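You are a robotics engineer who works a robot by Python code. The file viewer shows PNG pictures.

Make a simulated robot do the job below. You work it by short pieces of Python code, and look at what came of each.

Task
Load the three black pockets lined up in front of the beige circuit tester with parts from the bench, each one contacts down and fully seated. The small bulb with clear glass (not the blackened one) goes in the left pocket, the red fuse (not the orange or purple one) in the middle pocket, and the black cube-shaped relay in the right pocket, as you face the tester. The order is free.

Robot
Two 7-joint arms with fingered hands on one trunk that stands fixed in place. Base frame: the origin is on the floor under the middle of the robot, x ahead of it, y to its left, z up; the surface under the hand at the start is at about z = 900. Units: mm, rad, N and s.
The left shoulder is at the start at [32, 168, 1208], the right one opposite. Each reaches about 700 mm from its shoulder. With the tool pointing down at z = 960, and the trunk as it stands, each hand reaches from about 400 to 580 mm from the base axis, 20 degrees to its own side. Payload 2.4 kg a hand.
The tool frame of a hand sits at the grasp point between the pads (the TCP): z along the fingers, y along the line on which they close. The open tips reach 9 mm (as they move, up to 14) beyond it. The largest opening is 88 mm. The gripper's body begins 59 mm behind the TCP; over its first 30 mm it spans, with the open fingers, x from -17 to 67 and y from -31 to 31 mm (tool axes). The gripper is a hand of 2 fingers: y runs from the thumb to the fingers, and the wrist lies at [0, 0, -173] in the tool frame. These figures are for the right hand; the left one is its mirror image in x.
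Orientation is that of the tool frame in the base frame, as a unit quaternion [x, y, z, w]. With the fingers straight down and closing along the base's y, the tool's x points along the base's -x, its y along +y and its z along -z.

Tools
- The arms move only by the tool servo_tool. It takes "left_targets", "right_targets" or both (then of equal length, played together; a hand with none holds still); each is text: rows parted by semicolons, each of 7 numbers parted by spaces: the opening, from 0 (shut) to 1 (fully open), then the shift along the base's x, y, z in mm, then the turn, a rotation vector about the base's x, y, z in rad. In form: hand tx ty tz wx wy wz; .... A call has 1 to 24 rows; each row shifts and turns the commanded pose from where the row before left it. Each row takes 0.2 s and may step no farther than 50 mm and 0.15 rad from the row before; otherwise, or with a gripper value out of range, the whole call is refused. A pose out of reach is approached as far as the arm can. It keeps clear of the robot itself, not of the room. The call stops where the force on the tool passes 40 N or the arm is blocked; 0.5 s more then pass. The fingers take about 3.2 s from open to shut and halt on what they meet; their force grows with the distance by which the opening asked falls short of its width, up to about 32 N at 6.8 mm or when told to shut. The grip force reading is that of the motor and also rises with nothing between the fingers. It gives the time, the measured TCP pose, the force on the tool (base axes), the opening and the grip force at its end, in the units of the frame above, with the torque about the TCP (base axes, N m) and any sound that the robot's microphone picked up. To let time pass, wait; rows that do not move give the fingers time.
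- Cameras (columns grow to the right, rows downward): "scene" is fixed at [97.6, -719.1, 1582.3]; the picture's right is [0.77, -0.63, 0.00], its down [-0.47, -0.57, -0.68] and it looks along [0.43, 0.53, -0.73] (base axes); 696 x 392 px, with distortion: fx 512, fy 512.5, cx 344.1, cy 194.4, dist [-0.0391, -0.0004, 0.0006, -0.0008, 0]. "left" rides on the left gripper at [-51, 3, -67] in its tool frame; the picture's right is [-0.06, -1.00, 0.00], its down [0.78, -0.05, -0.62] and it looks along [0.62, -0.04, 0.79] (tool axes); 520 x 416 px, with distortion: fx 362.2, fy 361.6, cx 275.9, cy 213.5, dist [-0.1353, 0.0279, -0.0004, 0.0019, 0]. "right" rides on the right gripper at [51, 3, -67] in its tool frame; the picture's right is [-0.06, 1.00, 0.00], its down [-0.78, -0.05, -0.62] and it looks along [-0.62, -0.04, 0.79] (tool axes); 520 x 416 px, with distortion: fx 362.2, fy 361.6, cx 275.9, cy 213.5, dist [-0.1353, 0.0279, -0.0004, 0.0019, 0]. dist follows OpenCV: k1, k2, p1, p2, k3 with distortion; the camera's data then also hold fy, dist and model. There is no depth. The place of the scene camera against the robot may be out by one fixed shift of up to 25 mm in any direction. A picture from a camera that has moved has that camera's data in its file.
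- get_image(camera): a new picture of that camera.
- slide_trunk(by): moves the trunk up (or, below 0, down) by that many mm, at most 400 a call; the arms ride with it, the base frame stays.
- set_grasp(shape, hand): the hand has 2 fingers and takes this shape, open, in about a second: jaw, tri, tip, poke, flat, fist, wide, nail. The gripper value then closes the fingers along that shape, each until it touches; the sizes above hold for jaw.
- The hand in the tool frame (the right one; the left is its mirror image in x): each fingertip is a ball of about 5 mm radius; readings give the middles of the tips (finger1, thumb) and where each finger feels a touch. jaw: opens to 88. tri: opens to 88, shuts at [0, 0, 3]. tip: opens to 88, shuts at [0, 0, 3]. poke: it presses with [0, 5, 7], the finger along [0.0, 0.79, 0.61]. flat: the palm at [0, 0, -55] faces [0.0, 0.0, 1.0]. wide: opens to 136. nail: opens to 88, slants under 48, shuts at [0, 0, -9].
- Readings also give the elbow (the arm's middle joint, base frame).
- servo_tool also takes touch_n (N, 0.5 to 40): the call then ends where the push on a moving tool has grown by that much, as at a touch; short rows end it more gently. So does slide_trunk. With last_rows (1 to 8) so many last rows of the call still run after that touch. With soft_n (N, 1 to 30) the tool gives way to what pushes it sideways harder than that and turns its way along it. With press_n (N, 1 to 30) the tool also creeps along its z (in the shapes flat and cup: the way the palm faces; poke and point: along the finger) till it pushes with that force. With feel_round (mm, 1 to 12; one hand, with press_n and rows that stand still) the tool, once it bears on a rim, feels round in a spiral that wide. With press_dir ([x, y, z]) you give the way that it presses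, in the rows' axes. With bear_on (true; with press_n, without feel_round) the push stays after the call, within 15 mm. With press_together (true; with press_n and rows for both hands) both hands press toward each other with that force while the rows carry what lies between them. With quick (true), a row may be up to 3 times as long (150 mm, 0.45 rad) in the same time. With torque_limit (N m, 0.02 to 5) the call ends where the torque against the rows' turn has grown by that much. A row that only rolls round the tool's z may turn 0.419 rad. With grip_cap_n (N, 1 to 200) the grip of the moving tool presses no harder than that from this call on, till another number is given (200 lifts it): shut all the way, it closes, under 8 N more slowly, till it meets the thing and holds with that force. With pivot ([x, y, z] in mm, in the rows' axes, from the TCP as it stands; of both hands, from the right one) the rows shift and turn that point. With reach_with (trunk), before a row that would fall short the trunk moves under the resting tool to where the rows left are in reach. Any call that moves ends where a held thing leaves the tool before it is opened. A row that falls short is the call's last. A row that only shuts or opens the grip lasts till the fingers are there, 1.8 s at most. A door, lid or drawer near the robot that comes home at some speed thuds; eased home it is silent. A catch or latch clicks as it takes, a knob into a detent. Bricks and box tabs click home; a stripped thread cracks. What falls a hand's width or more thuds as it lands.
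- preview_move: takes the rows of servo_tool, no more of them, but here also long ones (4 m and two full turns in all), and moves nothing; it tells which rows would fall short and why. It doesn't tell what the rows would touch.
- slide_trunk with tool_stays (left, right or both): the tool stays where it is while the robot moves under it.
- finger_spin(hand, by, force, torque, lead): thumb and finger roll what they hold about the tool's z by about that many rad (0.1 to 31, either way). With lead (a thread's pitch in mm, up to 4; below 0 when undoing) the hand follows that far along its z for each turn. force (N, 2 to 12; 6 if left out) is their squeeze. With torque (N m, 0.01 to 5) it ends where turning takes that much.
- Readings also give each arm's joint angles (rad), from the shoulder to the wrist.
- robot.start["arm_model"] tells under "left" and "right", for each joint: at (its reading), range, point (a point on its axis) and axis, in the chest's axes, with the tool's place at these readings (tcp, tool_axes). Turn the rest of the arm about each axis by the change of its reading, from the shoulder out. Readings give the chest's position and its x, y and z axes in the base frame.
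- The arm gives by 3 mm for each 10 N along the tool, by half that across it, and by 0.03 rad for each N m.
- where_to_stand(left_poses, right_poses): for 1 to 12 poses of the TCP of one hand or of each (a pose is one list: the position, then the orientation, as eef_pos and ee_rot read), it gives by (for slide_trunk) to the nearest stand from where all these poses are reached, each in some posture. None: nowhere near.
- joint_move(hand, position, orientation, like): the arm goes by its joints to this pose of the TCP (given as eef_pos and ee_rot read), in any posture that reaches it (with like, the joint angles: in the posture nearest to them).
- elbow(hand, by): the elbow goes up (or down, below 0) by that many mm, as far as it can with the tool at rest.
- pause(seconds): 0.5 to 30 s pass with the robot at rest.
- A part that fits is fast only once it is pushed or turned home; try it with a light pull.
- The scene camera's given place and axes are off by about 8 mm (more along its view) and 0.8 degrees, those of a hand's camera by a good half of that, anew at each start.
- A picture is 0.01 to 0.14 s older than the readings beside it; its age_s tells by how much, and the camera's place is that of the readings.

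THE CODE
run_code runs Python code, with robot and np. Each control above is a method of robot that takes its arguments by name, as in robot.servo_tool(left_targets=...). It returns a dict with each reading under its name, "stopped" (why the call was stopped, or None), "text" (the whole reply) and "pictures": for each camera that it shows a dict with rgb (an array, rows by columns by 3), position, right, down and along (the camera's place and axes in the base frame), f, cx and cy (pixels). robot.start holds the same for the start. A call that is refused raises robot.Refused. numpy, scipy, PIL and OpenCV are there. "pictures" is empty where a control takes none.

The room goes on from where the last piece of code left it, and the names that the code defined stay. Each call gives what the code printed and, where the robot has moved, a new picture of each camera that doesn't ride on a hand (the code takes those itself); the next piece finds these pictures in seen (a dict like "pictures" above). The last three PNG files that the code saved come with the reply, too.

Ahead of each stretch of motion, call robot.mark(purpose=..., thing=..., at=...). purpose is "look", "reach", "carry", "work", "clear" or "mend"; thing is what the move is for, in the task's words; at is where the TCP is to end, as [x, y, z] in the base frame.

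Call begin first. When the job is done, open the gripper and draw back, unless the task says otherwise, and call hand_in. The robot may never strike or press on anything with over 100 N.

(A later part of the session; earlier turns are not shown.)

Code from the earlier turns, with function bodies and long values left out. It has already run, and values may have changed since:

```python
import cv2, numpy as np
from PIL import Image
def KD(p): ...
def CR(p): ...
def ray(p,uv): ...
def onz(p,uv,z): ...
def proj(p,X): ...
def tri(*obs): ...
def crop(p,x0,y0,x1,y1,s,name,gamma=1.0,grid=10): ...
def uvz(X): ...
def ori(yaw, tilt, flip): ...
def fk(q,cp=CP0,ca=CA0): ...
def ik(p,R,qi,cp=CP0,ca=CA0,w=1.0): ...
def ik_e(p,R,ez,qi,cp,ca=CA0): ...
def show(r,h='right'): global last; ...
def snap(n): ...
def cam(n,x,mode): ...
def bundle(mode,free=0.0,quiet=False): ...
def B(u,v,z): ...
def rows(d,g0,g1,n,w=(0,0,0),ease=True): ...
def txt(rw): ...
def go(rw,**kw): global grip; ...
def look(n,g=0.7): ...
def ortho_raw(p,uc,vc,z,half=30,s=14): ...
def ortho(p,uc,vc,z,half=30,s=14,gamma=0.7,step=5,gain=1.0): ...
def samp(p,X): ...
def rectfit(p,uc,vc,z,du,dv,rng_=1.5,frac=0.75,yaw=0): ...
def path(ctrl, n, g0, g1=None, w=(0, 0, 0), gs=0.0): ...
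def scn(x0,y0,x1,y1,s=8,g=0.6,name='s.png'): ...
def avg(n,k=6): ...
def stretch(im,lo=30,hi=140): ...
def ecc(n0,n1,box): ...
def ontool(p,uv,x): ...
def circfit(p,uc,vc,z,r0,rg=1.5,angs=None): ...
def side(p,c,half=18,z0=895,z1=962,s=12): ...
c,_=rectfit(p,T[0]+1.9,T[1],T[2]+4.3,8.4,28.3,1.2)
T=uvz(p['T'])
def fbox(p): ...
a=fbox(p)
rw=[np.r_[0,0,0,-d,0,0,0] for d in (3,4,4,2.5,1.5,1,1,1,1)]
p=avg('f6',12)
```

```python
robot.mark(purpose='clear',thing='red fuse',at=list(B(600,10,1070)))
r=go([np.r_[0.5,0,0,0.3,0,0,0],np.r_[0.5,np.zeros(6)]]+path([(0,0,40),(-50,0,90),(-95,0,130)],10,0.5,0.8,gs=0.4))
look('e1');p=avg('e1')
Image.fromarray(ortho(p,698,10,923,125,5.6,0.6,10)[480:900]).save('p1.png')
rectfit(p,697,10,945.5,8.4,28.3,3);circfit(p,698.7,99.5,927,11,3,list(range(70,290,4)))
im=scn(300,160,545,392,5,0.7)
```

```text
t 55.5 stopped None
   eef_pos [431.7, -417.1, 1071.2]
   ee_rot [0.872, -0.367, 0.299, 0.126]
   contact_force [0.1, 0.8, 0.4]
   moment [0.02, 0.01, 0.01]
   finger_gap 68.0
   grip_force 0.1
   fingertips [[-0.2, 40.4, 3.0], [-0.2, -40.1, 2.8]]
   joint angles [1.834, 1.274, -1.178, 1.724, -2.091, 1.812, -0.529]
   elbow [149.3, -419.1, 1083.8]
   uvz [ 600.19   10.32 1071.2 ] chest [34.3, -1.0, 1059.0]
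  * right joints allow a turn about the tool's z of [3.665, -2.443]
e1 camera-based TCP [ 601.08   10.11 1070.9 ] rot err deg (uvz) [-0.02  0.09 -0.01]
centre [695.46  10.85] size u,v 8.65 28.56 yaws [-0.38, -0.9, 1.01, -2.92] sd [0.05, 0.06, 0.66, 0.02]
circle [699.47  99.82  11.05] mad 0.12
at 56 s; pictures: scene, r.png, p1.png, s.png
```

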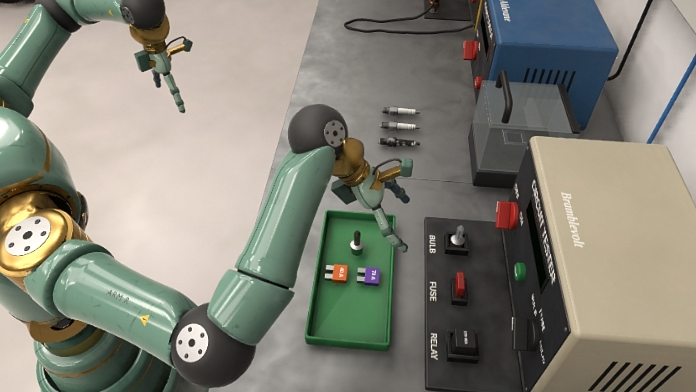

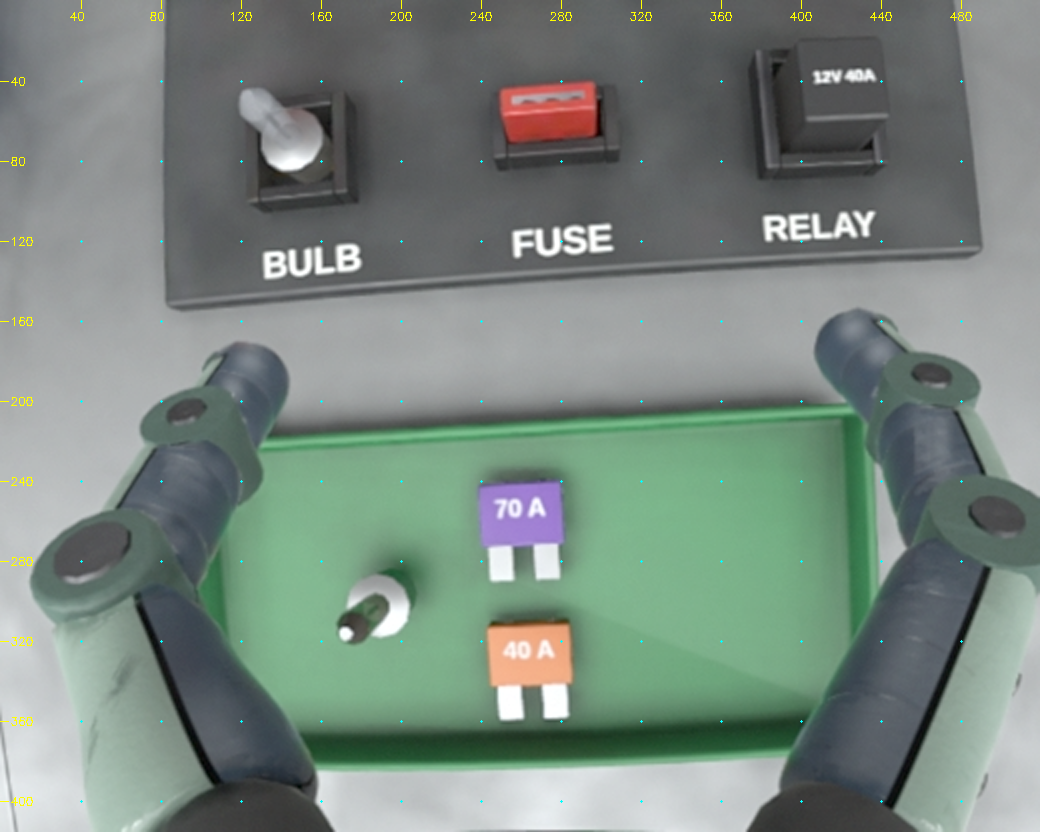

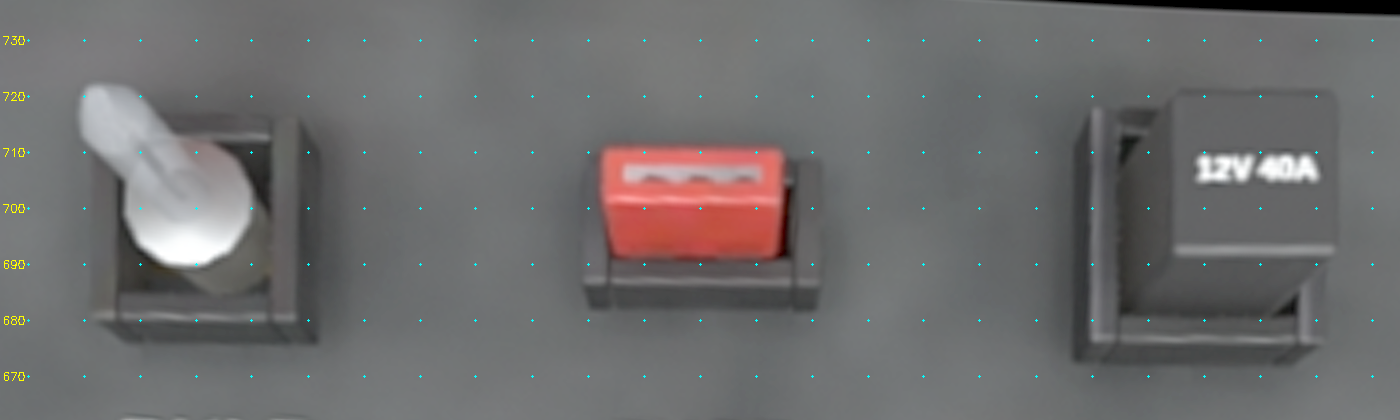

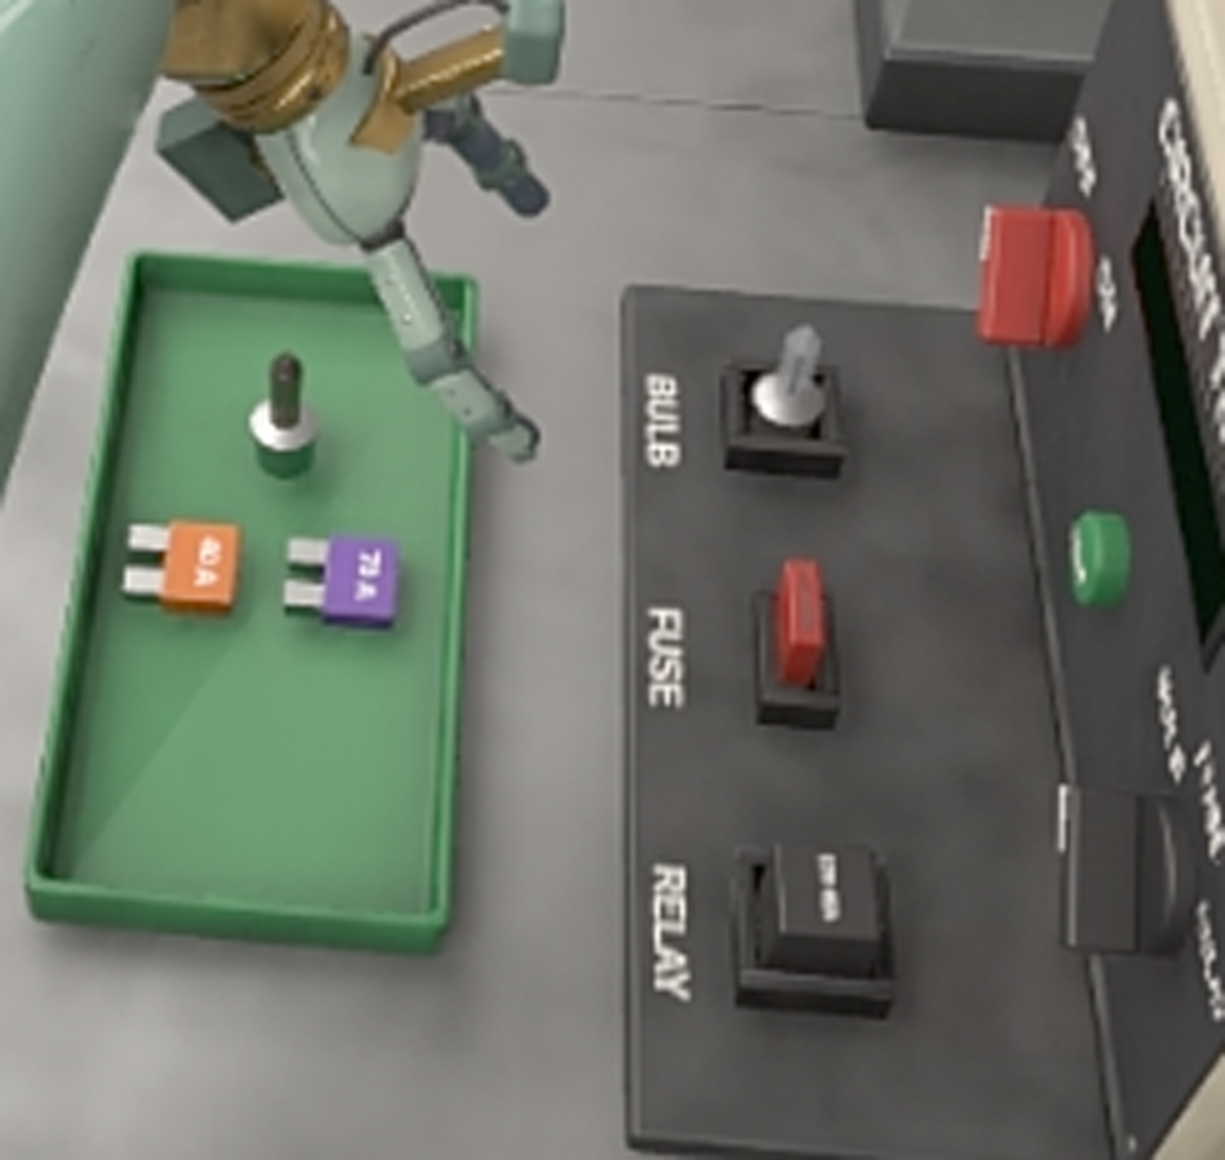

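Request:
hand_in()

```text
Handed in.
```

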